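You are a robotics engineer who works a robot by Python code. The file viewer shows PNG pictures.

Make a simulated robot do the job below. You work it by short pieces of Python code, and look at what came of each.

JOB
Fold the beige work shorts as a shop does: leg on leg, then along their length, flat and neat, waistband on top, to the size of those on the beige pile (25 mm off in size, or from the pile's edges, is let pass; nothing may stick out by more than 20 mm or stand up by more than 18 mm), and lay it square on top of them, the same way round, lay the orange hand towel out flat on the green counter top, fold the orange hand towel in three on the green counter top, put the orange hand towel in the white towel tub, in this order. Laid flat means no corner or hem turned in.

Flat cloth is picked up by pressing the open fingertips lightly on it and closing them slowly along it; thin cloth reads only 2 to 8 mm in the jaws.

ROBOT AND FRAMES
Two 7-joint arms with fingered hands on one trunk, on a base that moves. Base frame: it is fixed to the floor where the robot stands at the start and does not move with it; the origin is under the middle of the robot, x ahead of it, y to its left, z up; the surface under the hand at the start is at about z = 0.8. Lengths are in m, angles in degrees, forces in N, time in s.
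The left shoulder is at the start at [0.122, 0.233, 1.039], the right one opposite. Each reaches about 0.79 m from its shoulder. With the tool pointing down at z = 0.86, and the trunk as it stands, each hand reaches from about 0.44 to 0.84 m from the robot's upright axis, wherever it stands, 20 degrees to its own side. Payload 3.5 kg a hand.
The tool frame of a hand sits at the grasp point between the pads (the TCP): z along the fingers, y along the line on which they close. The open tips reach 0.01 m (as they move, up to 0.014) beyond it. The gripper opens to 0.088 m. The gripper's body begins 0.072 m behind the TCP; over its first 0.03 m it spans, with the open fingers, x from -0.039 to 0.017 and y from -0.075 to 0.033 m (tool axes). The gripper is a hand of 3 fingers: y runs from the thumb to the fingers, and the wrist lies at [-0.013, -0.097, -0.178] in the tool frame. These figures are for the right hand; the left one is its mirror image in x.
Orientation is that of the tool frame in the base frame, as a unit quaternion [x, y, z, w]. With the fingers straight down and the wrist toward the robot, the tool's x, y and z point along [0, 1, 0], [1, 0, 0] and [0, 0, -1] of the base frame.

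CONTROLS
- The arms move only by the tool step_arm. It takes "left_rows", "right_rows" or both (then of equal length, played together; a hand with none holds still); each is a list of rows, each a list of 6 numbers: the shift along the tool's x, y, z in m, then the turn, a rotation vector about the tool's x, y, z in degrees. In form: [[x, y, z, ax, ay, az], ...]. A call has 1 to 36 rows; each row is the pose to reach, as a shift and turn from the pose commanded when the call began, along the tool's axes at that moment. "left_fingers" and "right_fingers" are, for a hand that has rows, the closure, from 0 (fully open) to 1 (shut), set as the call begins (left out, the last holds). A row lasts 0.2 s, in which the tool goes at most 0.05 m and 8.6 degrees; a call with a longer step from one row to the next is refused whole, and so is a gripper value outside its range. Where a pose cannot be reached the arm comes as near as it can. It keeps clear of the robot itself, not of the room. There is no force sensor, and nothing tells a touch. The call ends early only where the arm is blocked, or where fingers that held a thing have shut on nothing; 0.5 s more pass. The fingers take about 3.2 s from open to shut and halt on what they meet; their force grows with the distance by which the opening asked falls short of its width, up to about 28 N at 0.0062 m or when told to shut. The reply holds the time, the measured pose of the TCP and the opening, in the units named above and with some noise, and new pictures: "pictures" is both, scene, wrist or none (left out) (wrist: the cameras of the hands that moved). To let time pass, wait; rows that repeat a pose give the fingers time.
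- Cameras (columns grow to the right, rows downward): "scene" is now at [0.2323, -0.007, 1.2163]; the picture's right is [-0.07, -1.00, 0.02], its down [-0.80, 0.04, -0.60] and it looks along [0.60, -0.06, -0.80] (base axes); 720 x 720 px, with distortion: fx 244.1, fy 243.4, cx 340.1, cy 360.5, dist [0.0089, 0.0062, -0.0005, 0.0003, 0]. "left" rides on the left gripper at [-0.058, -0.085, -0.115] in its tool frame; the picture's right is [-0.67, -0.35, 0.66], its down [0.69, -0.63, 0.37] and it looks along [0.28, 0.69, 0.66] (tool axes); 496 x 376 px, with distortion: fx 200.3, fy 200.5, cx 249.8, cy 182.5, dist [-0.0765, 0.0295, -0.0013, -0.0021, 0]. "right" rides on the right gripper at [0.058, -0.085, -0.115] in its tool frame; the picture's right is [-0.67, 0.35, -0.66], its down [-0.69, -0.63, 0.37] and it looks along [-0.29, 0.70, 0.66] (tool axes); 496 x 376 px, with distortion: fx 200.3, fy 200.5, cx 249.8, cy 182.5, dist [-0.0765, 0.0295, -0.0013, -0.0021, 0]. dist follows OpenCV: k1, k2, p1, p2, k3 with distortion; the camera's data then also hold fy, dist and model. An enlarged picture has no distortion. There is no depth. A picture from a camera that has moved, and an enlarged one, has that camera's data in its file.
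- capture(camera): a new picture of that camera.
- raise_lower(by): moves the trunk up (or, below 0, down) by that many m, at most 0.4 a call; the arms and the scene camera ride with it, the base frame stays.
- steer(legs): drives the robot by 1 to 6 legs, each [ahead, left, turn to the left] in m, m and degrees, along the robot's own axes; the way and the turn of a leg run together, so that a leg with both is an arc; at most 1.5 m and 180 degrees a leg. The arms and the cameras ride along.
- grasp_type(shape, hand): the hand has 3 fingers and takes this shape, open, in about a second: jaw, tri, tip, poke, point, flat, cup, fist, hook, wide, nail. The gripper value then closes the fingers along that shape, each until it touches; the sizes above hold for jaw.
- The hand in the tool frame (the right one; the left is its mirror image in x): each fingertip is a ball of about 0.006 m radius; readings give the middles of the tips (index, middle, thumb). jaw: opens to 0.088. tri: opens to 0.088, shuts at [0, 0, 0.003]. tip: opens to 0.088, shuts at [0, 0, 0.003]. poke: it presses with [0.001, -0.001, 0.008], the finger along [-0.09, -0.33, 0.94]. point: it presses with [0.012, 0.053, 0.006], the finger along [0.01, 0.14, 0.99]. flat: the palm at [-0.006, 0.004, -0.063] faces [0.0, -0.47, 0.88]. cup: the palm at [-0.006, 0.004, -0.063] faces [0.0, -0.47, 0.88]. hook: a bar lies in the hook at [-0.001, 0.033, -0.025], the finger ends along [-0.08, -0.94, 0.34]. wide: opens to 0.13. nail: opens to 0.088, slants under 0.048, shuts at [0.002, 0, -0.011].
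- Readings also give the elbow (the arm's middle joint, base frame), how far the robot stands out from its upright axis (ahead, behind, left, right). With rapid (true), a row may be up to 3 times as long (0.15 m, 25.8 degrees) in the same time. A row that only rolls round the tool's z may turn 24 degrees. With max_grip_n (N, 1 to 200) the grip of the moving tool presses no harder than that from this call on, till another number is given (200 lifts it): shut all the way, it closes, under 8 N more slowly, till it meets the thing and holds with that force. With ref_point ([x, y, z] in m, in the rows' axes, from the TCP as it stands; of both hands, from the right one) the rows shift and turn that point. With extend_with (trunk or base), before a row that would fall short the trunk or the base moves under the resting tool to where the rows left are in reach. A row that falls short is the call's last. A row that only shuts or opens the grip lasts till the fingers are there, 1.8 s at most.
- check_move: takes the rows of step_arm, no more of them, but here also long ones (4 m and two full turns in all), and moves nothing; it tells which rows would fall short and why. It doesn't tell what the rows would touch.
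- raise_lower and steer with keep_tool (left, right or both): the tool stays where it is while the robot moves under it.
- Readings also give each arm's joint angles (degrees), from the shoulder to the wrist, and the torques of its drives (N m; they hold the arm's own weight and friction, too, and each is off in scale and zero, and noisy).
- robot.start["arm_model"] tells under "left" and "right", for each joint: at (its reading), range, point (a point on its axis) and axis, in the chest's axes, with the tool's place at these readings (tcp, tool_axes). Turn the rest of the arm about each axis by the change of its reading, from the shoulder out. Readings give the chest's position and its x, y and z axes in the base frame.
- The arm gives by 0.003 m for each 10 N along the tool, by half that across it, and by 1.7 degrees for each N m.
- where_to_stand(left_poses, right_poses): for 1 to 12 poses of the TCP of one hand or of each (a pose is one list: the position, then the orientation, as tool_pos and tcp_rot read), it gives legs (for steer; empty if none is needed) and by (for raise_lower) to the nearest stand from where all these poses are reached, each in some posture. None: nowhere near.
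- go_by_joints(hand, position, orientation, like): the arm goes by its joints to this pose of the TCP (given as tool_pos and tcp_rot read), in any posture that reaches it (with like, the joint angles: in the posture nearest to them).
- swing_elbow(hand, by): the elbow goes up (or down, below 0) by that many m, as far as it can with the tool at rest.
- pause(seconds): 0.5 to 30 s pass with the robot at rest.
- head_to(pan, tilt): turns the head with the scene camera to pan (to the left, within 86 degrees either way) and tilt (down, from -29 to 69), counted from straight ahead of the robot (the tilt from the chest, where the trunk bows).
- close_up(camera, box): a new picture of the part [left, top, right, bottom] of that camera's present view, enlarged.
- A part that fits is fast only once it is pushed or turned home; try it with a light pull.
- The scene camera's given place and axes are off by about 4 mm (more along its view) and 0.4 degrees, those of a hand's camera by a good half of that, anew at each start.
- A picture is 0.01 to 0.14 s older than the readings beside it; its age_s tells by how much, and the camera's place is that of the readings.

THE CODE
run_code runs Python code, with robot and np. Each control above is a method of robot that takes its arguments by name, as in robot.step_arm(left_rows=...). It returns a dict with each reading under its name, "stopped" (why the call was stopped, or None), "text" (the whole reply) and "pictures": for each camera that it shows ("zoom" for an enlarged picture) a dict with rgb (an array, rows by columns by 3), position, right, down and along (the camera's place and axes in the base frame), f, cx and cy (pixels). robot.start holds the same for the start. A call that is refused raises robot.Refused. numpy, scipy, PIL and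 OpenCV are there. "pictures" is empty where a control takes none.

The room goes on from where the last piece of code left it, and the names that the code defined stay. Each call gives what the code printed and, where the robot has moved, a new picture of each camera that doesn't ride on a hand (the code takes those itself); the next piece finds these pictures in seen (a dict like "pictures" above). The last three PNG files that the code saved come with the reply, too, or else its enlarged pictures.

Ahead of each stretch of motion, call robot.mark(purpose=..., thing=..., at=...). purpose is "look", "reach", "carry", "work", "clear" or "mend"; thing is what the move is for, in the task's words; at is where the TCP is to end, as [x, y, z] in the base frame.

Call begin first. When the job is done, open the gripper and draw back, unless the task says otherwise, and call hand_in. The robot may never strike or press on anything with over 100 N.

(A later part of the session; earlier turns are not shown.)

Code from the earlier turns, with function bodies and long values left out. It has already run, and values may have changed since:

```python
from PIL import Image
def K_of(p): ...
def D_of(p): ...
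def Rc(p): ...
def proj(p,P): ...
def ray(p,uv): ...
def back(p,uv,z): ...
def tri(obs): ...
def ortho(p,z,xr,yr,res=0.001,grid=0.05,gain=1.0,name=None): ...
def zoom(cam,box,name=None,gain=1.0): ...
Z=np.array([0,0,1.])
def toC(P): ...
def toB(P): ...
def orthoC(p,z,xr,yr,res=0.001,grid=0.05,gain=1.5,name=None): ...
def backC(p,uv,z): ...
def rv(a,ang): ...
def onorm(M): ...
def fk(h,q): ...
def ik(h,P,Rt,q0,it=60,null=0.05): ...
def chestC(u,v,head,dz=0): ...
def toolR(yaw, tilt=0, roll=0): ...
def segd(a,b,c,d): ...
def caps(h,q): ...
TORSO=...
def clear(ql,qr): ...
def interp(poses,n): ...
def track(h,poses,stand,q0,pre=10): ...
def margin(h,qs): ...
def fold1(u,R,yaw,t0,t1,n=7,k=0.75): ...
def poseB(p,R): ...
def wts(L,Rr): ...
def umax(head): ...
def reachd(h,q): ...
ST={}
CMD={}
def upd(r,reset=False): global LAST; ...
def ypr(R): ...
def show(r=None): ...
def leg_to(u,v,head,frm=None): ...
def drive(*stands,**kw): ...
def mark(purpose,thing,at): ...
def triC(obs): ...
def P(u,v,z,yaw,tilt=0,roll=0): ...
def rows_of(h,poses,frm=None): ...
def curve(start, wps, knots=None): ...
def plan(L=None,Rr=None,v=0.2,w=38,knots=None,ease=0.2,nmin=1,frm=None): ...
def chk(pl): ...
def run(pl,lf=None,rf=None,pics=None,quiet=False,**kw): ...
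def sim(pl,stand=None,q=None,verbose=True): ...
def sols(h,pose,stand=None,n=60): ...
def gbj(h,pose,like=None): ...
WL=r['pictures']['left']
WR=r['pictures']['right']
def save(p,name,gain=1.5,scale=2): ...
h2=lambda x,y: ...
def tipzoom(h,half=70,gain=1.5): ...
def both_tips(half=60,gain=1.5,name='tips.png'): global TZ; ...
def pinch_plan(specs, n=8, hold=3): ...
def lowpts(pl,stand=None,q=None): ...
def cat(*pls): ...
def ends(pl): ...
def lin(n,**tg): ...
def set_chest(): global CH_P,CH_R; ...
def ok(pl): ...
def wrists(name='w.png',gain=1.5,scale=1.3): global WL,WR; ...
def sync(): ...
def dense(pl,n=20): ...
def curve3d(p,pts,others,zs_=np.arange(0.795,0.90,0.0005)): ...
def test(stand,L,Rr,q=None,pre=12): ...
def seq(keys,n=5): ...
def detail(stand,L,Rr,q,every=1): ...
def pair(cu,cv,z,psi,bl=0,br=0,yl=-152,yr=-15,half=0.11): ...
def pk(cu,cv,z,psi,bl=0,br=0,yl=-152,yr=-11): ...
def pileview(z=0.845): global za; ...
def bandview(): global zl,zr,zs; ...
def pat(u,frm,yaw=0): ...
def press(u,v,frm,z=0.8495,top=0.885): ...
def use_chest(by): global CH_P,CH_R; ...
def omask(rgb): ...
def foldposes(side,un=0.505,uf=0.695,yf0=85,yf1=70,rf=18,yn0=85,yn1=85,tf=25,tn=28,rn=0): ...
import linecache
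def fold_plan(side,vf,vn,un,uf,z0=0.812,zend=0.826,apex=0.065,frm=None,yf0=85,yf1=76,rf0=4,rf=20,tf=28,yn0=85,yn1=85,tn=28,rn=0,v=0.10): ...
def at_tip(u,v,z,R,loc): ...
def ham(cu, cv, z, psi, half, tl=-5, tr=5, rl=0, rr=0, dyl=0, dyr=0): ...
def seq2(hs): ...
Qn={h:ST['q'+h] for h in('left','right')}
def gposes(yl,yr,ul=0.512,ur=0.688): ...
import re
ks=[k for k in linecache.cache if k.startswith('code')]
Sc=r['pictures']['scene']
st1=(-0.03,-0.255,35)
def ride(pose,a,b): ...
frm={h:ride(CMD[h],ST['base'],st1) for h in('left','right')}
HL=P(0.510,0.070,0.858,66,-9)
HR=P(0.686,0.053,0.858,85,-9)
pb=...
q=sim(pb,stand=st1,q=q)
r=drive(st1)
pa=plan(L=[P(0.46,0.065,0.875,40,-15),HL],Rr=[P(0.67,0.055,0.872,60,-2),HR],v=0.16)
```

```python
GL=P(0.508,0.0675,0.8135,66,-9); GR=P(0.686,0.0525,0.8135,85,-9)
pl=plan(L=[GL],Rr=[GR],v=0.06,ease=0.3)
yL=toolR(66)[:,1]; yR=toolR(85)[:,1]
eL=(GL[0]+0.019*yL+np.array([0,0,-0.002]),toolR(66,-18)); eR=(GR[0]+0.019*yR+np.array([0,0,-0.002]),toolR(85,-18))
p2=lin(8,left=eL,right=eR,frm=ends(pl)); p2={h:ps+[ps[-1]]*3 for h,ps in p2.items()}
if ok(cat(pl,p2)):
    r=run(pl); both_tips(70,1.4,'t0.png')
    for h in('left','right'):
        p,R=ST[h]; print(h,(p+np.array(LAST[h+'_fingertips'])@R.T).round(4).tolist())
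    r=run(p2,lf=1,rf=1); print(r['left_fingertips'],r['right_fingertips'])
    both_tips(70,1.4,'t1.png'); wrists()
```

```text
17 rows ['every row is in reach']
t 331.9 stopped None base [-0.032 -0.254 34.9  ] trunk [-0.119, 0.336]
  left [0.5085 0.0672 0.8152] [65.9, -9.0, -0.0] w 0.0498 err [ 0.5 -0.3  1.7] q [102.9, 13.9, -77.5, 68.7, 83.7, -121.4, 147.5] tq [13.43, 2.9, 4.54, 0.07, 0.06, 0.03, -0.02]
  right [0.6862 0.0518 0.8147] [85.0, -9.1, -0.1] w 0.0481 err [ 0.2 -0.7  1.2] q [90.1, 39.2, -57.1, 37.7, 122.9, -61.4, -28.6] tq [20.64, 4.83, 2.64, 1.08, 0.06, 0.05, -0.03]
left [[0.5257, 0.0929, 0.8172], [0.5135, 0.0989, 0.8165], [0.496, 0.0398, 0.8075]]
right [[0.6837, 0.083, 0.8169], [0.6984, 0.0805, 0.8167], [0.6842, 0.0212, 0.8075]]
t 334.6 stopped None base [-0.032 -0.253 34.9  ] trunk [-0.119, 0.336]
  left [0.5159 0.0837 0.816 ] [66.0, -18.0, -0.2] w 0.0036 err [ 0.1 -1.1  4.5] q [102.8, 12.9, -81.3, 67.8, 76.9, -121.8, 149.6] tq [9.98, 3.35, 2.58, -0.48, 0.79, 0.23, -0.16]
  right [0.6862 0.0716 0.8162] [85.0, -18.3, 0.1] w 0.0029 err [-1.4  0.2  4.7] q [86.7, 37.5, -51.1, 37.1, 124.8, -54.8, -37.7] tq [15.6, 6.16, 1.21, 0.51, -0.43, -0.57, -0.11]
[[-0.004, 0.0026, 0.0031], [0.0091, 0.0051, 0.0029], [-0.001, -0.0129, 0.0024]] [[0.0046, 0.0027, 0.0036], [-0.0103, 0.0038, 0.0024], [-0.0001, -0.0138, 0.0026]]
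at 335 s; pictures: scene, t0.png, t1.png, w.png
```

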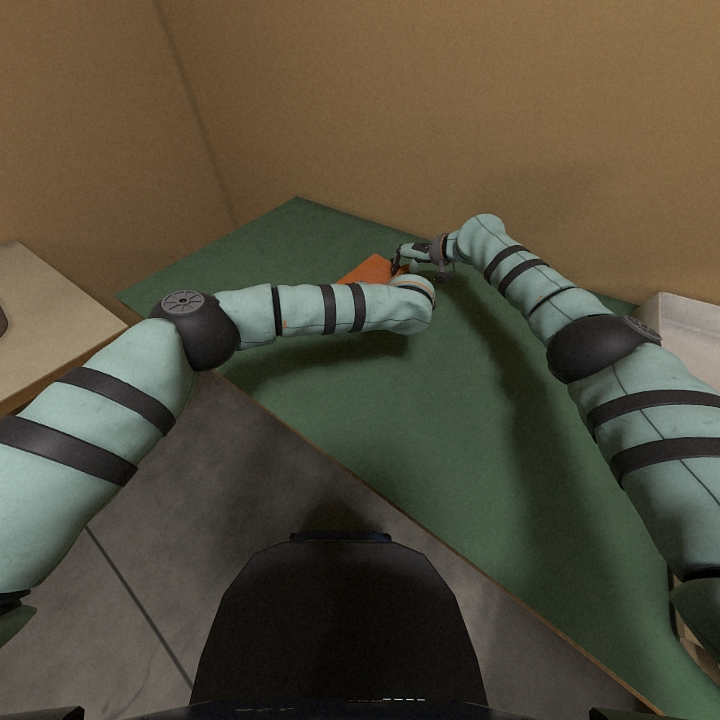

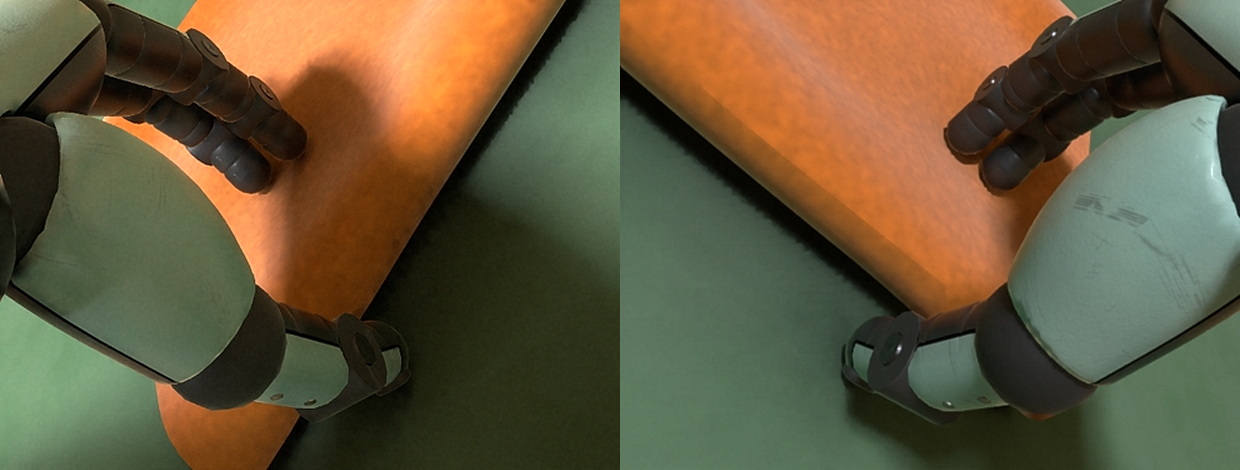

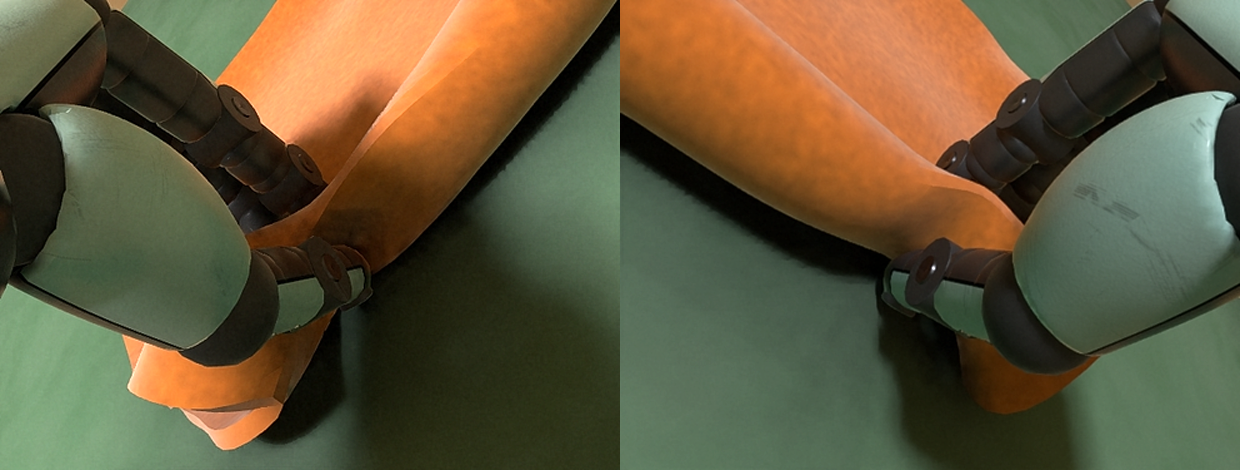

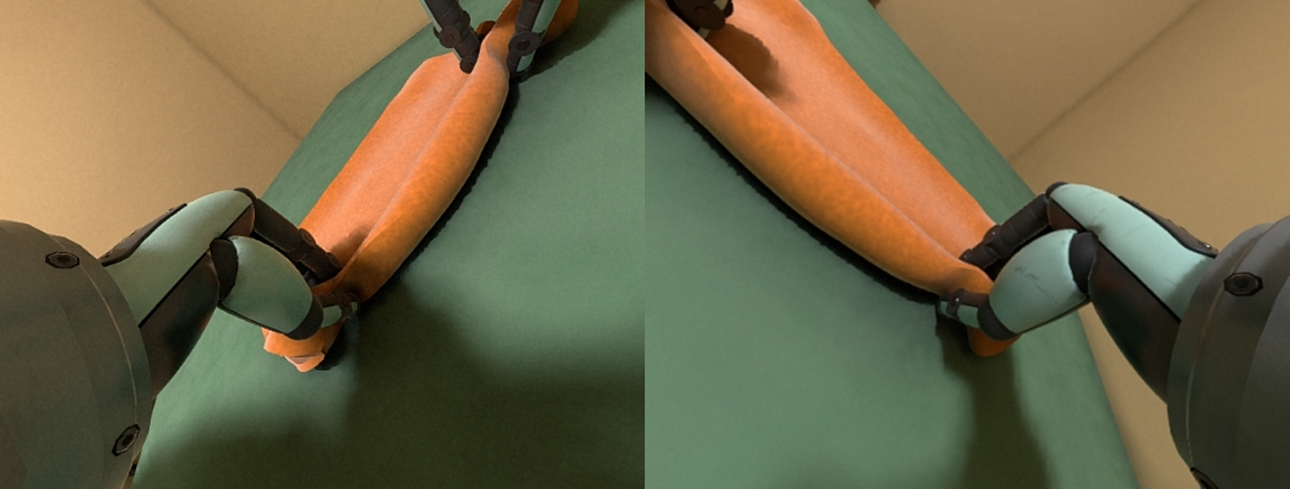

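```python
mark('carry','orange hand towel: to the white towel tub',[0.70,-0.705,0.83])
pl=plan(L=[P(0.517,0.092,0.875,66,-16)],Rr=[P(0.688,0.078,0.875,85,-16)],v=0.07,ease=0.3)
if ok(pl):
    r=run(pl); print(r['left_fingertips'],r['right_fingertips'])
    wrists(); both_tips(85,1.4,'t1.png')
    Sc=robot.capture(camera='scene')['pictures']['scene']; c=proj(Sc,toB([0.53,0.11,0.83]))[0]
    zoom('scene',[int(c[0])-60,int(c[1])-60,int(c[0])+60,int(c[1])+60],'z1.png',1.6)
```

```text
7 rows ['every row is in reach']
t 337.1 stopped None base [-0.032 -0.254 34.9  ] trunk [-0.119, 0.336]
  left [0.5172 0.0912 0.8756] [65.8, -16.3, -0.1] w 0.0 err [ 0.2 -0.8  0.6] q [108.1, 16.9, -77.2, 70.6, 84.5, -126.4, 147.8] tq [14.75, 4.58, 4.81, -0.36, -0.28, -0.42, 0.03]
  right [0.6881 0.0777 0.8757] [85.1, -16.3, 0.0] w 0.0 err [ 0.1 -0.3  0.7] q [94.4, 39.9, -56.3, 37.7, 127.1, -59.8, -29.7] tq [22.73, 5.94, 3.28, 1.34, 0.16, 0.67, 0.0]
[[-0.0057, 0.0019, 0.0025], [0.0088, 0.0043, 0.0027], [-0.001, -0.0129, 0.0024]] [[0.0064, 0.0015, 0.0043], [-0.01, 0.0027, 0.0042], [0.0001, -0.0149, 0.0021]]
at 337 s; pictures: scene, w.png, t1.png, z1.png
```

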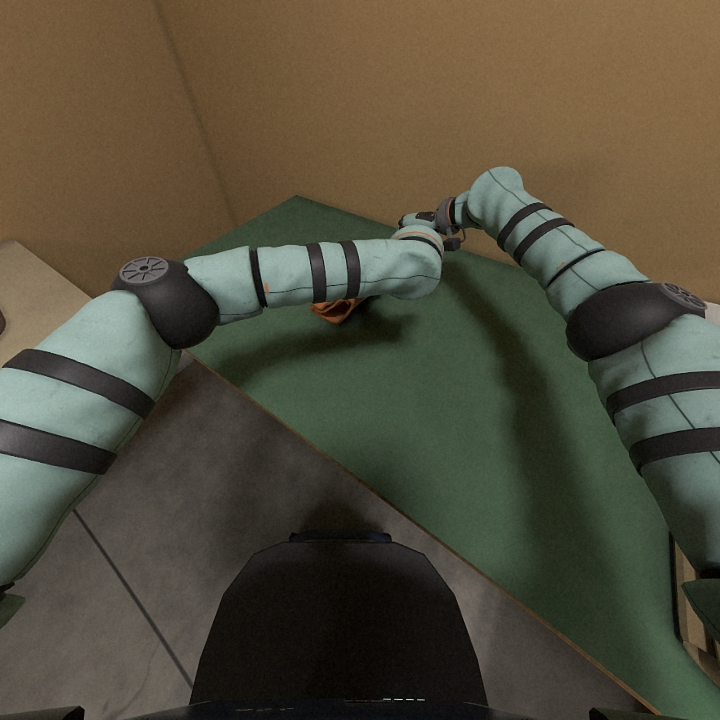

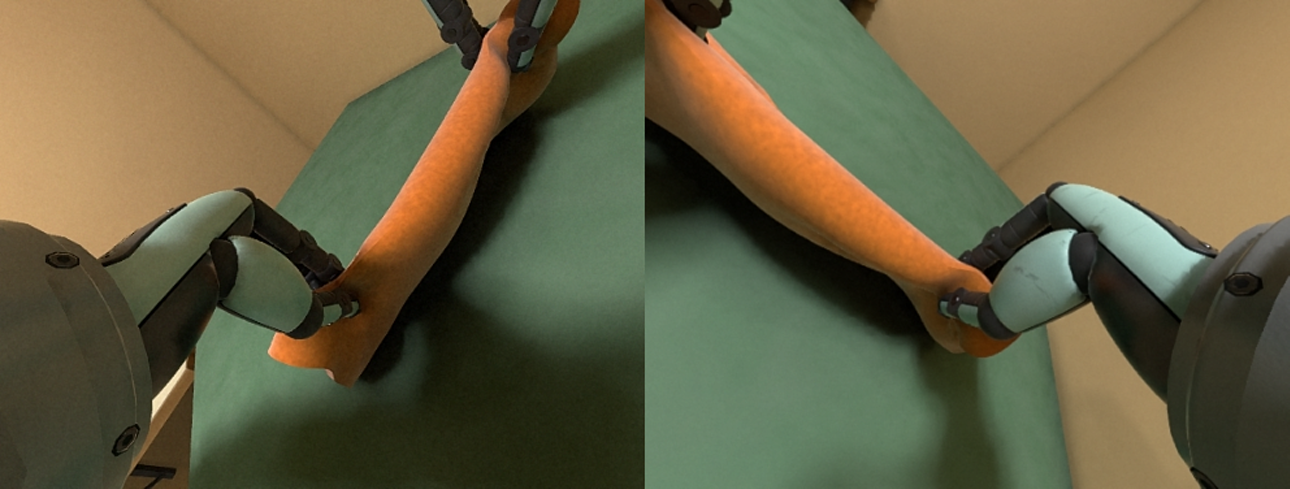

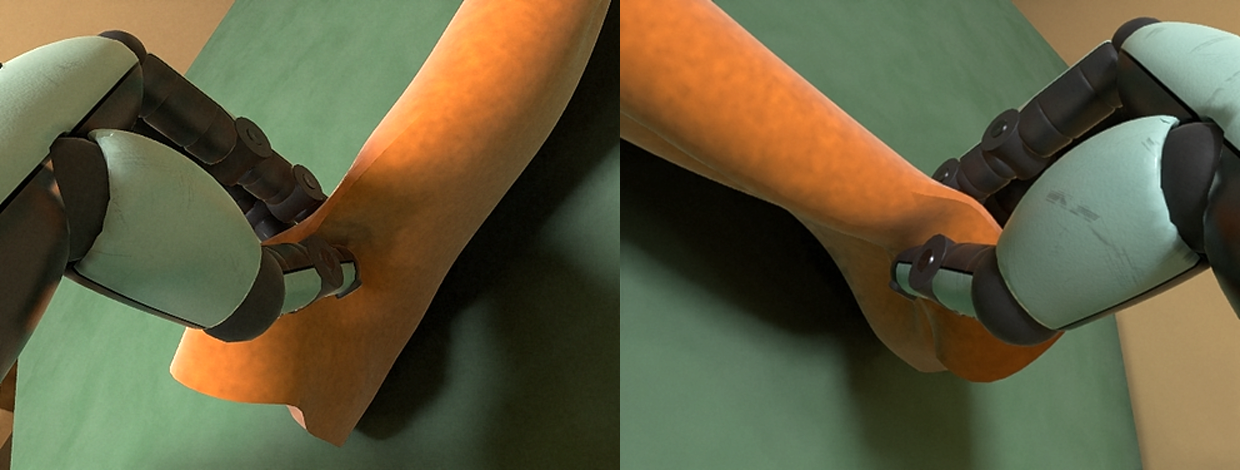

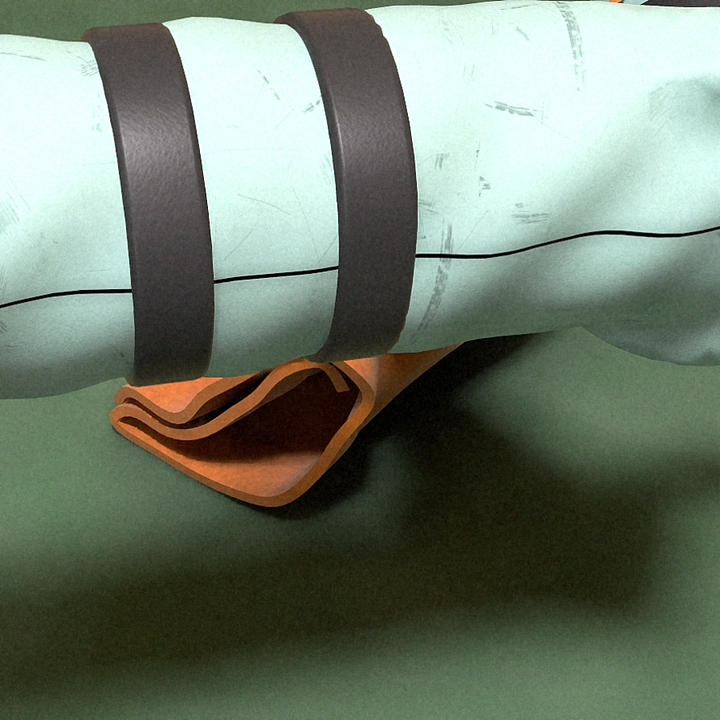

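```python
def edge2(cu,cv,z,nrm,tl=-16,dl=-17,dr=2,half=0.0857):
    # nrm: heading from thumbs to fingers, square to the held edge
    d=np.array([-np.sin(np.radians(nrm)),np.cos(np.radians(nrm))])*half
    return P(cu+d[0],cv+d[1],z,nrm+dl,tl),P(cu-d[0],cv-d[1],z,nrm+dr,tl)
a,b=ST['left'][0],ST['right'][0]; print(np.linalg.norm(a-b)/2,(a+b)/2,np.degrees(np.arctan2(*(b-a)[[1,0]]))+90)
st2=(-0.026,-0.46,-2)
cur=ST['base']
tgt=edge2(0.715,-0.605,1.03,0,-18,-16,4)
tg0=[ride(t,st2,cur) for t in tgt]; print([t[0].round(3) for t in tg0])
m=edge2(0.603,0.095,0.955,82,-16,-17,1)
pl=plan(L=[m[0],tg0[0]],Rr=[m[1],tg0[1]],v=0.12,w=30,knots=[0,0.4,1])
print([round(float(np.linalg.norm(x[0]-y[0])),3) for x,y in zip(pl['left'],pl['right'])])
q=lowpts(pl)
use_chest(0)
L,R=seq2([tgt,edge2(0.785,-0.617,0.97,0,-22,-16,4),edge2(0.78,-0.617,0.93,0,-20,-16,4),edge2(0.70,-0.617,0.83,0,-14,-16,4)])
for i in range(4): print(test(st2,L[:i+1],R[:i+1],q=q,pre=0)[0])
```

```text
0.08573571309553561 [0.6027 0.0844 0.8757] 85.46764529521903
[array([0.596, 0.144, 1.03 ]), array([0.699, 0.007, 1.03 ])]
[0.172, 0.171, 0.171, 0.171, 0.171, 0.17, 0.168, 0.164, 0.161, 0.16, 0.161, 0.166, 0.17, 0.171]
   left err 0.000 margin [54. 40. 70. 55. 73. 37. 25.] end [114.  28. -61.  57.  75. -76.  65.]
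   right err 0.000 margin [ 62.  62.  79.  34.  38.  96. 113.] end [108.  62. -68.  76.  85. -68.  59.]
   clear [0.038 0.183] end [0.048 0.212]
    left [[0.18, 0.17, 1.09], [0.45, 0.1, 1.17], [0.45, 0.1, 1.17], [0.55, 0.13, 1.1], [0.59, 0.14, 1.03], [0.51, 0.05, 1.12]]
    right [[0.49, -0.36, 1.11], [0.59, -0.1, 1.17], [0.59, -0.1, 1.17], [0.67, -0.03, 1.1], [0.7, 0.0, 1.03], [0.57, -0.03, 1.12]]
eL0.000 m51(j2) eR0.000 m62(j1) c0.05,0.21 elb[ 0.4  -0.25  1.09][ 0.33 -0.86  1.1 ]
eL0.000 m20(j4) eR0.000 m55(j4) c0.05,0.17 elb[ 0.39 -0.33  1.06][ 0.36 -0.83  1.06]
eL0.000 m20(j4) eR0.000 m55(j4) c0.05,0.17 elb[ 0.4  -0.32  1.04][ 0.36 -0.83  1.05]
eL0.000 m20(j4) eR0.000 m55(j4) c0.05,0.17 elb[ 0.41 -0.25  0.99][ 0.33 -0.88  1.01]
at 337 s; pictures: none, as the robot has not moved
```

```python
m=edge2(0.603,0.095,0.955,82,-16,-17,1); m2=(None,None)
cm=(tg0[0][0]+tg0[1][0])/2
mid=edge2((0.603+cm[0])/2,(0.095+cm[1])/2,1.005,60,-17,-16.5,2.5)
pl=plan(L=[m[0],mid[0],tg0[0]],Rr=[m[1],mid[1],tg0[1]],v=0.12,w=30,knots=[0,0.35,0.68,1])
print([round(float(np.linalg.norm(x[0]-y[0])),3) for x,y in zip(pl['left'],pl['right'])])
if ok(pl):
    r=run(pl); print(r['left_fingertips'],r['right_fingertips'],toC(LAST['right_elbow']))
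    wrists()
    Sc=robot.capture(camera='scene')['pictures']['scene']; c=proj(Sc,toB([0.63,0.09,0.97]))[0]
    zoom('scene',[int(c[0])-100,int(c[1])-100,int(c[0])+100,int(c[1])+100],'z1.png',1.5)
```

```text
[0.172, 0.171, 0.171, 0.171, 0.171, 0.171, 0.171, 0.172, 0.171, 0.17, 0.17, 0.171, 0.171, 0.171]
14 rows ['every row is in reach']
t 341.0 stopped None base [-0.032 -0.254 34.9  ] trunk [-0.119, 0.336]
  left [0.5961 0.1437 1.0301] [20.7, -18.0, 0.1] w 0.0 err [ 0.1 -0.2  0.1] q [112.8, 27.2, -58.7, 57.7, 73.1, -77.1, 65.3] tq [15.94, 5.49, 4.32, 0.22, -0.21, 0.04, 0.0]
  right [0.6984 0.0063 1.0302] [41.1, -17.8, 0.1] w 0.0 err [-0.6 -0.5  0.2] q [115.8, 63.7, -81.1, 76.9, 88.2, -60.9, 59.7] tq [18.91, 3.59, 4.86, -1.33, -0.27, 0.31, 0.01]
[[-0.0057, 0.0019, 0.0025], [0.0099, 0.0009, 0.004], [-0.0046, -0.0133, 0.0028]] [[0.0059, 0.0012, 0.0022], [-0.01, 0.0027, 0.0042], [-0.0014, -0.0137, 0.0015]] [ 0.4863 -0.3673  1.133 ]
at 342 s; pictures: scene, w.png, z1.png
```

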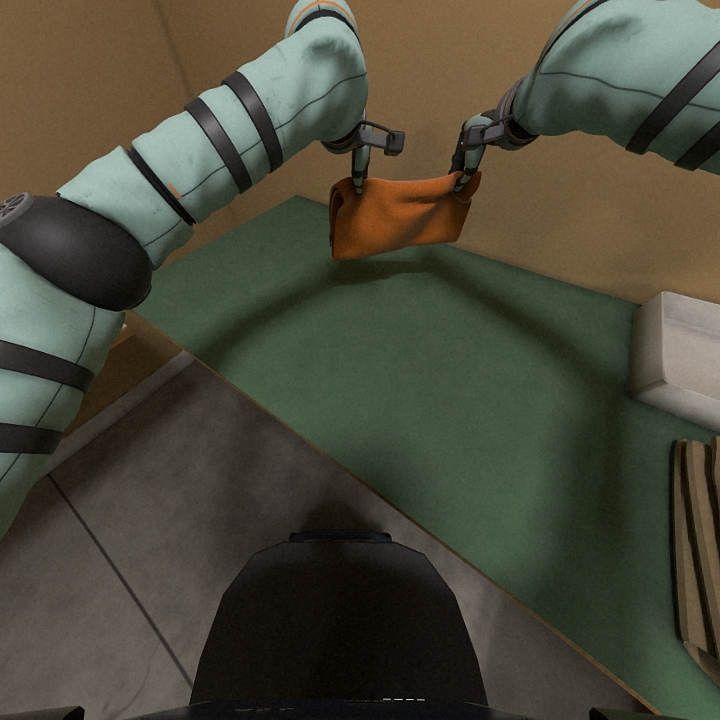

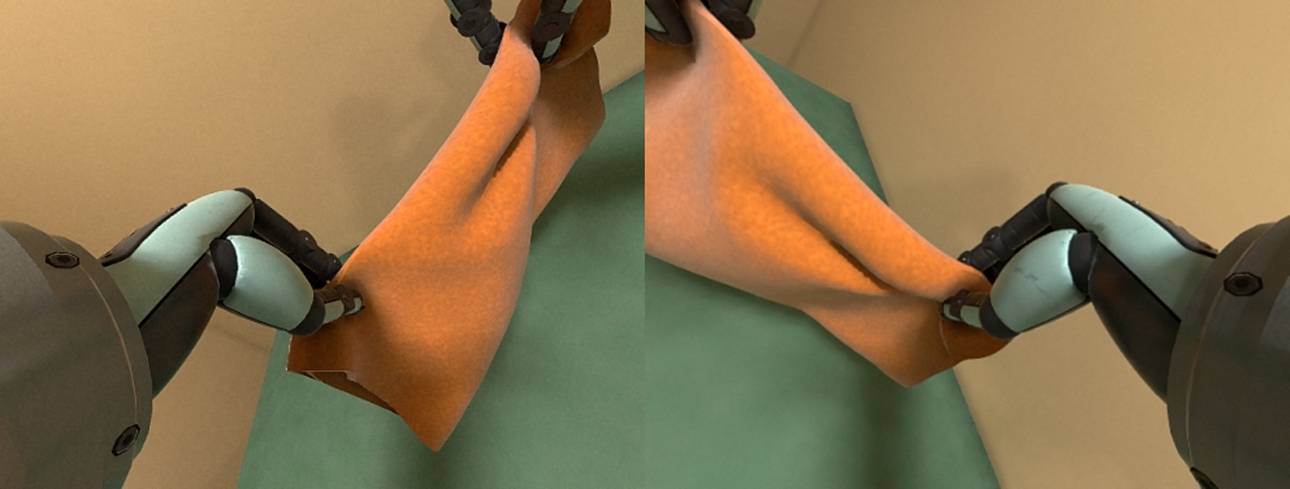

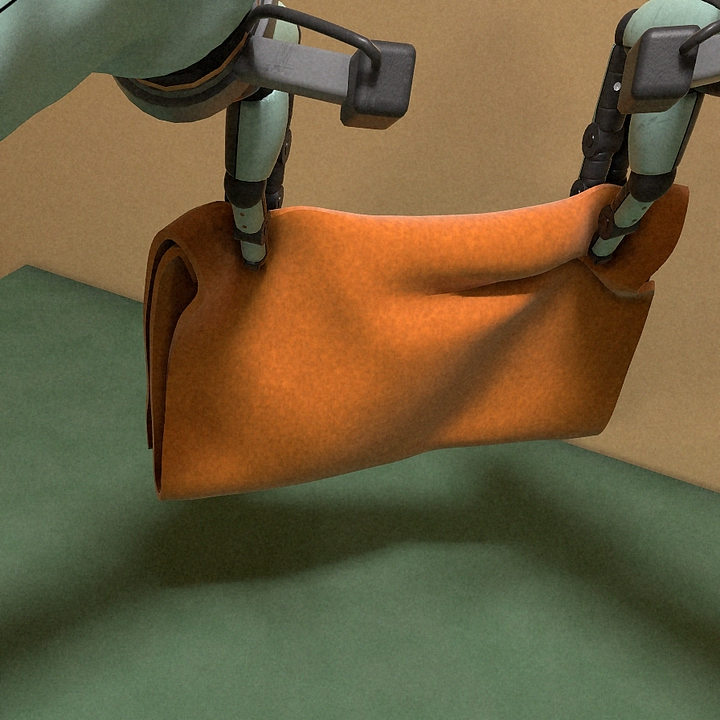

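```python
Sa=Sc
print('bottom',triC([(Sa,(334.5,260.5)),(WL,(437/1.3,452/1.3))]),triC([(Sa,(457,241)),(WR,((908-644.8)/1.3,386/1.3))]))
r=drive((-0.032,-0.357,16.5),st2); print(toC(LAST['right_elbow']),toC(LAST['left_elbow']),r['left_fingertips'],r['right_fingertips'])
Sb=robot.capture(camera='scene')['pictures']['scene']; wrists()
c=proj(Sb,toB([0.755,-0.617,0.86]))[0]
ZT=zoom('scene',[int(c[0])-120,int(c[1])-140,int(c[0])+120,int(c[1])+100],'z1.png',1.3)
```

```text
bottom (array([0.5338, 0.1599, 0.9086]), [[-0.6, -0.4], [1.6, -0.4]]) (array([ 0.7321, -0.0323,  0.9201]), [[1.0, -0.1], [-1.3, -1.3]])
t 344.8 stopped None base [-0.028 -0.461 -2.2  ] trunk [-0.119, 0.336]
  left [ 0.7145 -0.5239  1.0303] [-16.2, -18.0, 0.2] w 0.0 err [0. 0. 0.] q [112.8, 27.2, -58.7, 57.7, 73.1, -77.1, 65.4] tq [15.71, 5.32, 4.78, -0.19, -0.29, 0.08, -0.1]
  right [ 0.7142 -0.6949  1.0305] [4.0, -18.0, 0.1] w 0.0 err [0. 0. 0.] q [115.8, 63.8, -81.1, 77.1, 87.7, -60.6, 59.9] tq [18.96, 3.21, 4.81, -1.41, -0.24, 0.25, -0.06]
[ 0.3192 -0.8645  1.133 ] [ 0.3991 -0.2546  1.089 ] [[-0.0057, 0.0019, 0.0025], [0.0103, -0.0005, 0.0031], [-0.0063, -0.0113, 0.0032]] [[0.0059, 0.0012, 0.0022], [-0.009, 0.0036, 0.0046], [-0.0048, -0.0134, 0.0022]]
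at 346 s; pictures: scene, w.png, z1.png
```

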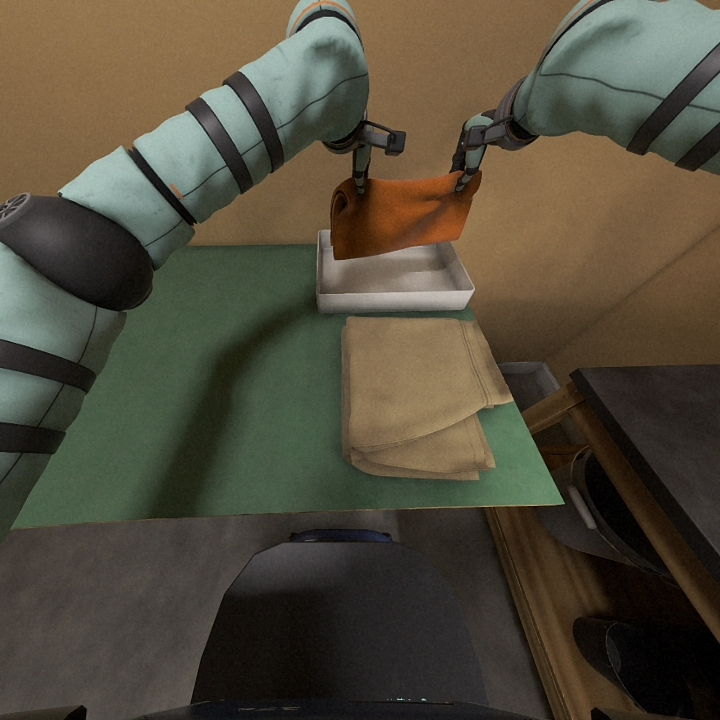

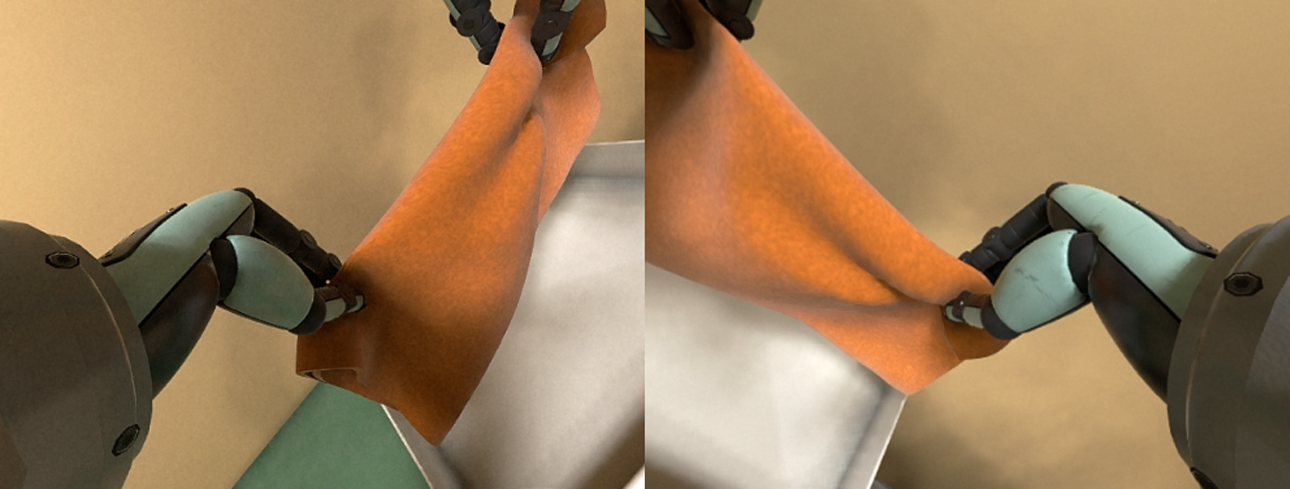

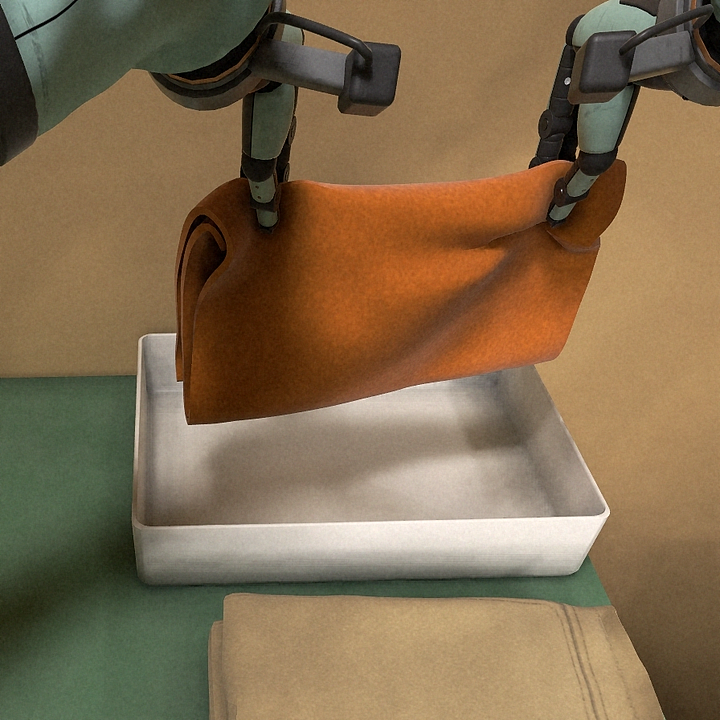

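```python
print('NL rim',triC([(Sa,(664.5,383)),(ZT,(135,524))]))
print('FL rim',triC([(Sa,(660.5,292.5)),(ZT,(141,336))]))
for z in(0.86,0.865): print(z,backC(ZT,[(133,523),(609,512),(139,337),(370,520)],z).round(4).tolist())
print('bottom',backC(ZT,[(140,583),(578,572),(360,579)],0.80).round(4).tolist())
print('floor',backC(ZT,[(150,398),(500,375),(575,515)],0.804).round(4).tolist())
print('packet bottom',triC([(ZT,(188,424)),(WL,(436/1.3,447/1.3))]),triC([(ZT,(557,358)),(WR,((908-644.8)/1.3,395/1.3))]))
a=orthoC(ZT,0.862,(0.58,0.93),(-0.84,-0.40),res=0.0008,grid=0.05); b=orthoC(WL,0.862,(0.58,0.93),(-0.84,-0.40),res=0.0008,grid=0.05); c=orthoC(WR,0.862,(0.58,0.93),(-0.84,-0.40),res=0.0008,grid=0.05)
Image.fromarray(np.hstack([a,b,c])).save('o.png')
```

```text
NL rim (array([ 0.6238, -0.4331,  0.8598]), [[1.6, -1.8], [0.5, 4.9]])
FL rim (array([ 0.8917, -0.4328,  0.8573]), [[0.8, -0.9], [0.2, 2.3]])
0.86 [[0.63, -0.4312, 0.86], [0.6299, -0.7788, 0.86], [0.8887, -0.431, 0.86], [0.6272, -0.6028, 0.86]]
0.865 [[0.6239, -0.4317, 0.865], [0.6239, -0.7744, 0.865], [0.879, -0.4316, 0.865], [0.6212, -0.6009, 0.865]]
bottom [[0.6306, -0.4318, 0.8], [0.6309, -0.7814, 0.8], [0.6291, -0.6061, 0.8]]
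floor [[0.8818, -0.4377, 0.804], [0.9104, -0.7911, 0.804], [0.6947, -0.7979, 0.804]]
packet bottom (array([ 0.6775, -0.4719,  0.9078]), [[-1.3, -0.8], [1.2, -0.3]]) (array([ 0.7035, -0.7373,  0.9359]), [[6.0, -0.8], [-2.8, -2.8]])
at 346 s; pictures: o.png
```

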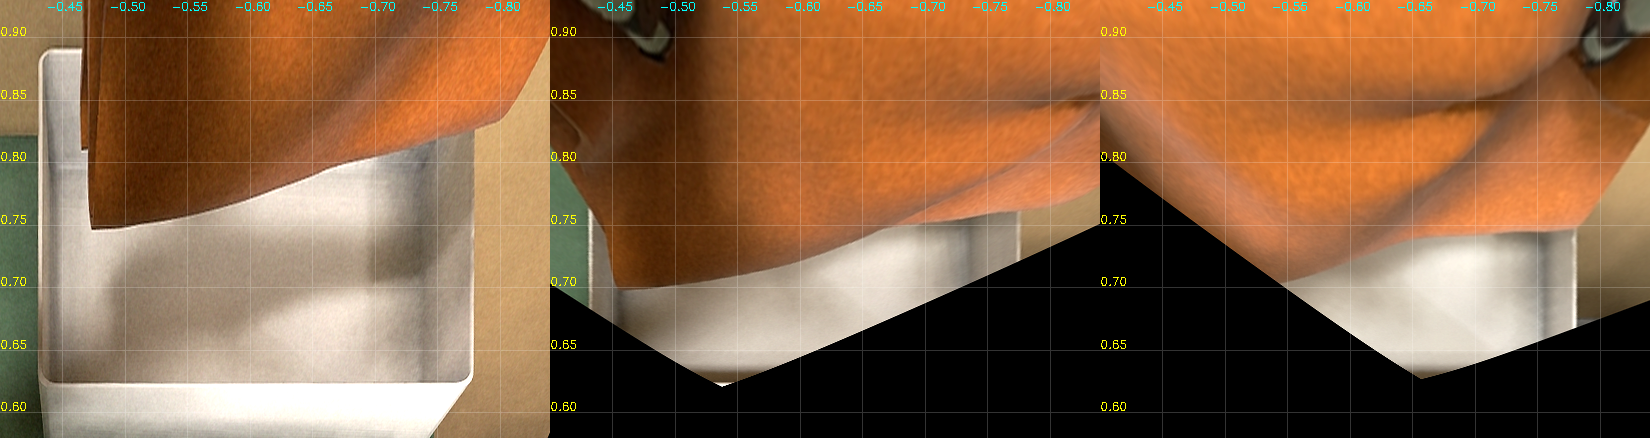

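```python
Qn={h:ST['q'+h] for h in('left','right')}; st=ST['base']; cv_=-0.608
def lay_plan(frm,u0=0.84):
    W=[edge2(u0-0.03,cv_,0.955,0,-26,-17,3),edge2(u0,cv_,0.929,0,-29,-17,3),edge2(u0-0.032,cv_,0.917,0,-27,-17,3),edge2(0.778,cv_,0.897,0,-23,-17,3),edge2(0.743,cv_,0.865,0,-16,-17,3),edge2(0.712,cv_,0.830,0,-9,-17,3)]
    L,R=seq2(W)
    a=plan(L=L[:2],Rr=R[:2],frm=frm,v=0.11,knots=[0,0.7,1])
    b=plan(L=L[2:],Rr=R[2:],frm=ends(a),v=0.08,knots=[0,0.2,0.42,0.71,1])
    return a,b
for by in(0,-0.04,-0.06):
    use_chest(by); frm={h:(CMD[h][0]+np.array([0,0,by]),CMD[h][1]) for h in CMD}
    a,b=lay_plan(frm); print(by)
    _,q=test(st,[frm['left']],[frm['right']],q=Qn); print(_)
    q=sim(a,stand=st,q=q); q=sim(b,stand=st,q=q)
    print(test(st,[b['left'][-1]],[b['right'][-1]],q=q,pre=0)[0])
```

```text
0
eL0.000 m50(j2) eR0.000 m58(j1) c0.05,0.21 elb[ 0.4  -0.26  1.08][ 0.33 -0.87  1.12]
   left err 0.028 margin [ 58.  31.  68.   9.  92.  87. 108.] end [110.  11. -79.  16.  72. -28.  40.]
   right err 0.000 margin [ 59.  59.  73.  28.  78. 101. 113.] end [102.  36. -71.  30.  74. -31.  33.]
   clear [0.048 0.161] end [0.067 0.179]
   left err 0.026 margin [ 60.  31.  62.   9.  84. 107. 104.] end [105.  24. -82.  54.  74. -57.  68.]
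   right err 0.000 margin [ 69.  60.  74.  31.  92. 107. 109.] end [ 92.  55. -72.  74.  72. -57.  63.]
   clear [0.044 0.168] end [0.044 0.228]
eL0.000 m47(j2) eR0.000 m70(j4) c0.04,0.23 elb[ 0.41 -0.26  1.03][ 0.34 -0.86  1.02]
-0.04
eL0.000 m53(j2) eR0.000 m54(j1) c0.05,0.20 elb[ 0.43 -0.25  1.03][ 0.34 -0.88  1.07]
   left err 0.009 margin [ 52.  33.  88.   9.  92.  81. 103.] end [117.  11. -59.  14.  65. -37.  33.]
   right err 0.000 margin [ 54.  69.  75.  45.  78.  97. 110.] end [108.  46. -70.  47.  69. -41.  45.]
   clear [0.048 0.149] end [0.057 0.158]
   left err 0.006 margin [ 52.  33.  84.   9.  95.  89. 102.] end [104.  27. -63.  64.  69. -75.  70.]
   right err 0.000 margin [ 62.  70.  77.  46.  87. 100. 106.] end [ 99.  62. -70.  83.  77. -64.  66.]
   clear [0.044 0.151] end [0.044 0.237]
eL0.000 m50(j2) eR0.000 m61(j4) c0.04,0.24 elb[ 0.43 -0.24  0.96][ 0.35 -0.88  0.99]
-0.06
eL0.000 m52(j1) eR0.000 m51(j1) c0.05,0.19 elb[ 0.44 -0.24  1.01][ 0.35 -0.89  1.04]
   left err 0.000 margin [ 48.  35.  92.  11.  91.  78. 101.] end [122.  12. -54.  13.  64. -42.  31.]
   right err 0.000 margin [ 52.  73.  76.  50.  77.  94. 109.] end [112.  50. -69.  52.  70. -46.  48.]
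   clear [0.048 0.141] end [0.053 0.141]
   left err 0.000 margin [ 50.  37.  90.  18.  94.  81. 101.] end [105.  29. -56.  69.  70. -83.  71.]
   right err 0.000 margin [ 58.  73.  78.  51.  84.  95. 105.] end [103.  65. -69.  86.  80. -69.  67.]
   clear [0.044 0.155] end [0.044 0.232]
eL0.000 m51(j2) eR0.000 m58(j4) c0.04,0.23 elb[ 0.44 -0.24  0.93][ 0.36 -0.89  0.98]
at 346 s; pictures: none, as the robot has not moved
```

```python
r=robot.raise_lower(by=-0.05); upd(r,True); show(); print(toC(LAST['right_elbow']),toC(LAST['left_elbow']))
a,b=lay_plan(CMD,0.828); lowpts(cat(a,b))
if not r['stopped'] and ok(cat(a,b)):
    r=run(cat(a,b)); print(r['left_fingertips'],r['right_fingertips'],toC(LAST['right_elbow']),toC(LAST['left_elbow']))
    Sb=robot.capture(camera='scene')['pictures']['scene']; wrists()
    c=proj(Sb,toB([0.755,-0.607,0.84]))[0]
    ZT=zoom('scene',[int(c[0])-105,int(c[1])-105,int(c[0])+105,int(c[1])+105],'z1.png',1.3)
```

```text
t 349.3 stopped None base [-0.028 -0.461 -2.1  ] trunk [-0.069, 0.386]
  left [ 0.7129 -0.5228  0.9827] [-16.2, -18.5, 0.1] w 0.0 err [0. 0. 0.] q [107.5, 20.8, -31.7, 66.7, 59.5, -97.7, 64.8] tq [15.32, 3.68, 3.71, 1.72, -0.36, 0.07, -0.02]
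  right [ 0.7125 -0.6936  0.9831] [4.1, -18.4, 0.1] w 0.0 err [0. 0. 0.] q [104.2, 63.4, -49.4, 84.4, 82.1, -82.0, 62.8] tq [18.18, 4.74, 4.6, -0.08, -0.33, 0.27, -0.04]
[ 0.3526 -0.8775  1.011 ] [ 0.4276 -0.273   0.968 ]
   left err 0.000 margin [ 56.  36. 108.  23. 105.  69. 109.] end [ 96.  19. -38.  65.  57. -89.  63.]
   right err 0.000 margin [ 66.  70.  95.  53.  83.  83. 108.] end [ 91.  59. -52.  84.  75. -76.  64.]
   clear [0.044 0.17 ] end [0.044 0.232]
    left [[0.42, -0.27, 0.9], [0.59, -0.47, 0.99], [0.59, -0.47, 0.99], [0.68, -0.51, 0.91], [0.71, -0.52, 0.83], [0.59, -0.55, 0.93]]
    right [[0.36, -0.88, 0.95], [0.59, -0.71, 0.99], [0.59, -0.71, 0.99], [0.68, -0.7, 0.91], [0.71, -0.69, 0.83], [0.6, -0.64, 0.93]]
21 rows ['every row is in reach']
t 354.5 stopped None base [-0.028 -0.461 -2.1  ] trunk [-0.069, 0.386]
  left [ 0.7124 -0.5213  0.8285] [-16.9, -8.7, 0.3] w 0.0 err [ 0.4  1.  -1.5] q [94.8, 18.0, -35.9, 65.2, 55.6, -90.4, 62.0] tq [13.12, 3.04, 2.79, 1.11, 0.06, -0.47, -0.08]
  right [ 0.7126 -0.6935  0.8288] [2.9, -9.2, -0.1] w 0.0 err [ 0.6  0.2 -1.2] q [91.3, 59.4, -53.3, 84.3, 74.9, -75.4, 64.6] tq [17.01, 6.23, 4.0, -0.23, -0.2, -0.55, -0.21]
[[-0.0045, 0.0017, 0.0032], [0.0089, -0.0003, 0.0029], [-0.0054, -0.0126, 0.0025]] [[0.0063, -0.0003, 0.0027], [-0.0094, 0.0032, 0.0058], [-0.0048, -0.0134, 0.0022]] [ 0.3548 -0.8779  0.948 ] [ 0.4181 -0.2683  0.895 ]
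at 354 s; pictures: scene, w.png, z1.png
```

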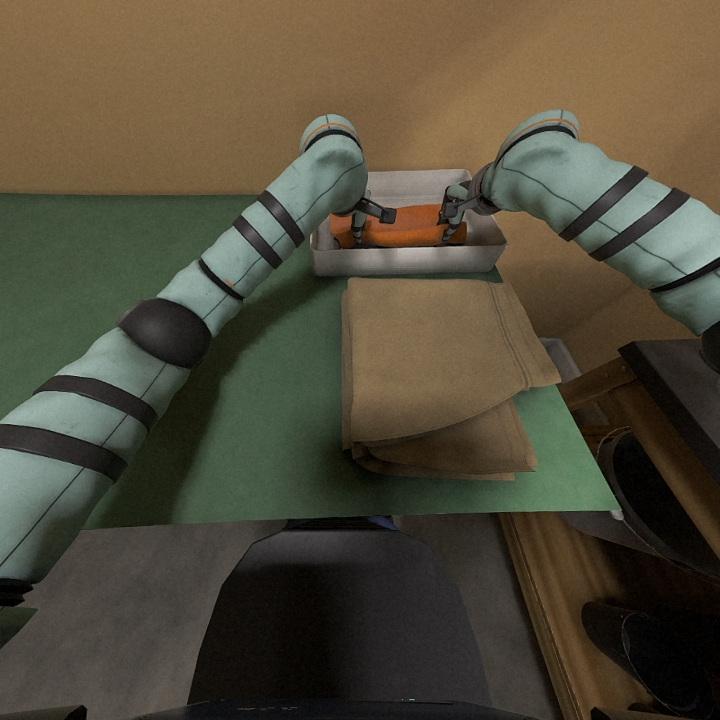

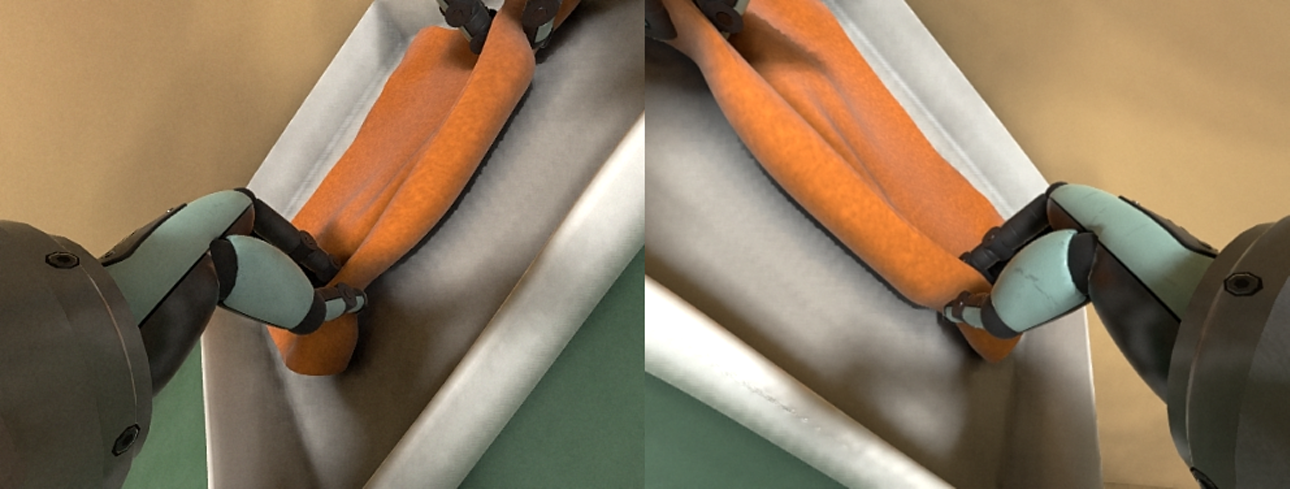

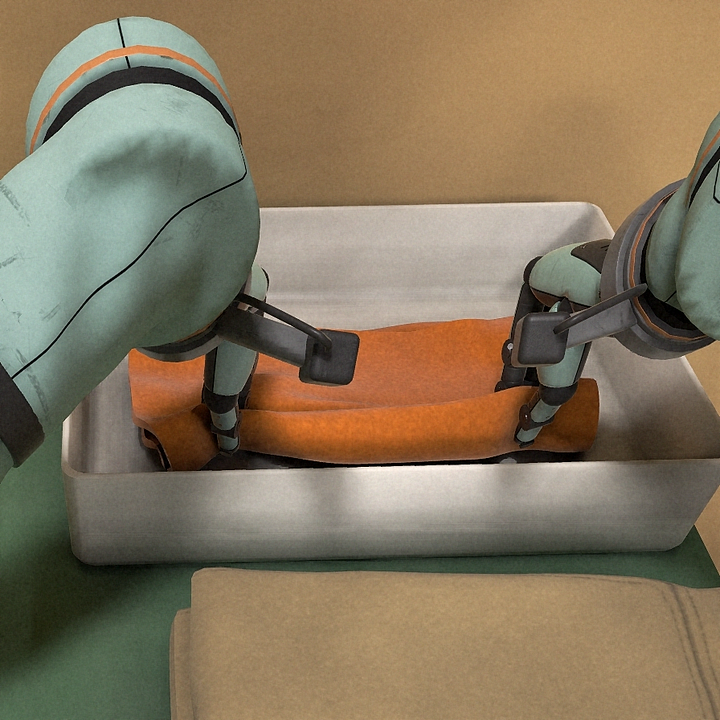

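```python
e1=edge2(0.704,cv_,0.835,0,-7,-17,3); e2=edge2(0.696,cv_,0.875,0,-6,-17,3); e3=edge2(0.69,cv_,0.93,0,-6,-17,3)
p1=lin(4,left=e1[0],right=e1[1]); p2=plan(L=[e2[0],e3[0]],Rr=[e2[1],e3[1]],frm=ends(p1),v=0.09,knots=[0,0.45,1])
pl=cat(p1,p2); lowpts(pl)
if ok(pl):
    mark('clear','orange hand towel in the white towel tub',e3[1][0])
    r=run(pl,lf=0.42,rf=0.42); print(toC(LAST['right_elbow']),toC(LAST['left_elbow']))
    Sb=robot.capture(camera='scene')['pictures']['scene']; wrists()
    c=proj(Sb,toB([0.755,-0.607,0.84]))[0]
    ZT=zoom('scene',[int(c[0])-105,int(c[1])-105,int(c[0])+105,int(c[1])+105],'z1.png',1.3)
```

```text
left err 0.000 margin [ 64.  41. 111.  62.  94.  58. 105.] end [ 106.   19.  -33.   64.   70. -106.   67.]
   right err 0.000 margin [ 67.  83.  94.  59.  72.  73. 107.] end [103.  62. -52.  83.  92. -91.  65.]
   clear [0.042 0.208] end [0.042 0.208]
    left [[0.43, -0.28, 0.96], [0.58, -0.48, 1.1], [0.58, -0.48, 1.1], [0.66, -0.51, 1.01], [0.69, -0.52, 0.93], [0.58, -0.55, 1.04]]
    right [[0.36, -0.87, 1.0], [0.57, -0.71, 1.1], [0.57, -0.71, 1.1], [0.66, -0.7, 1.01], [0.69, -0.69, 0.93], [0.59, -0.64, 1.04]]
11 rows ['every row is in reach']
t 357.2 stopped None base [-0.028 -0.461 -2.1  ] trunk [-0.069, 0.386]
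  left [ 0.6916 -0.5212  0.9277] [-16.9, -5.4, 0.3] w 0.0502 err [ 1.6  1.1 -2.3] q [105.2, 17.6, -29.5, 63.7, 67.6, -108.3, 66.5] tq [15.83, 3.81, 3.15, 2.99, -0.1, 0.11, 0.05]
  right [ 0.6913 -0.6933  0.9275] [2.8, -5.9, 0.1] w 0.0509 err [ 1.3  0.4 -2.5] q [102.4, 61.9, -51.2, 83.4, 91.3, -91.3, 66.1] tq [18.42, 5.25, 4.78, 0.65, -0.17, 0.3, 0.01]
[ 0.3569 -0.8743  1.    ] [ 0.4253 -0.284   0.952 ]
at 357 s; pictures: scene, w.png, z1.png
```

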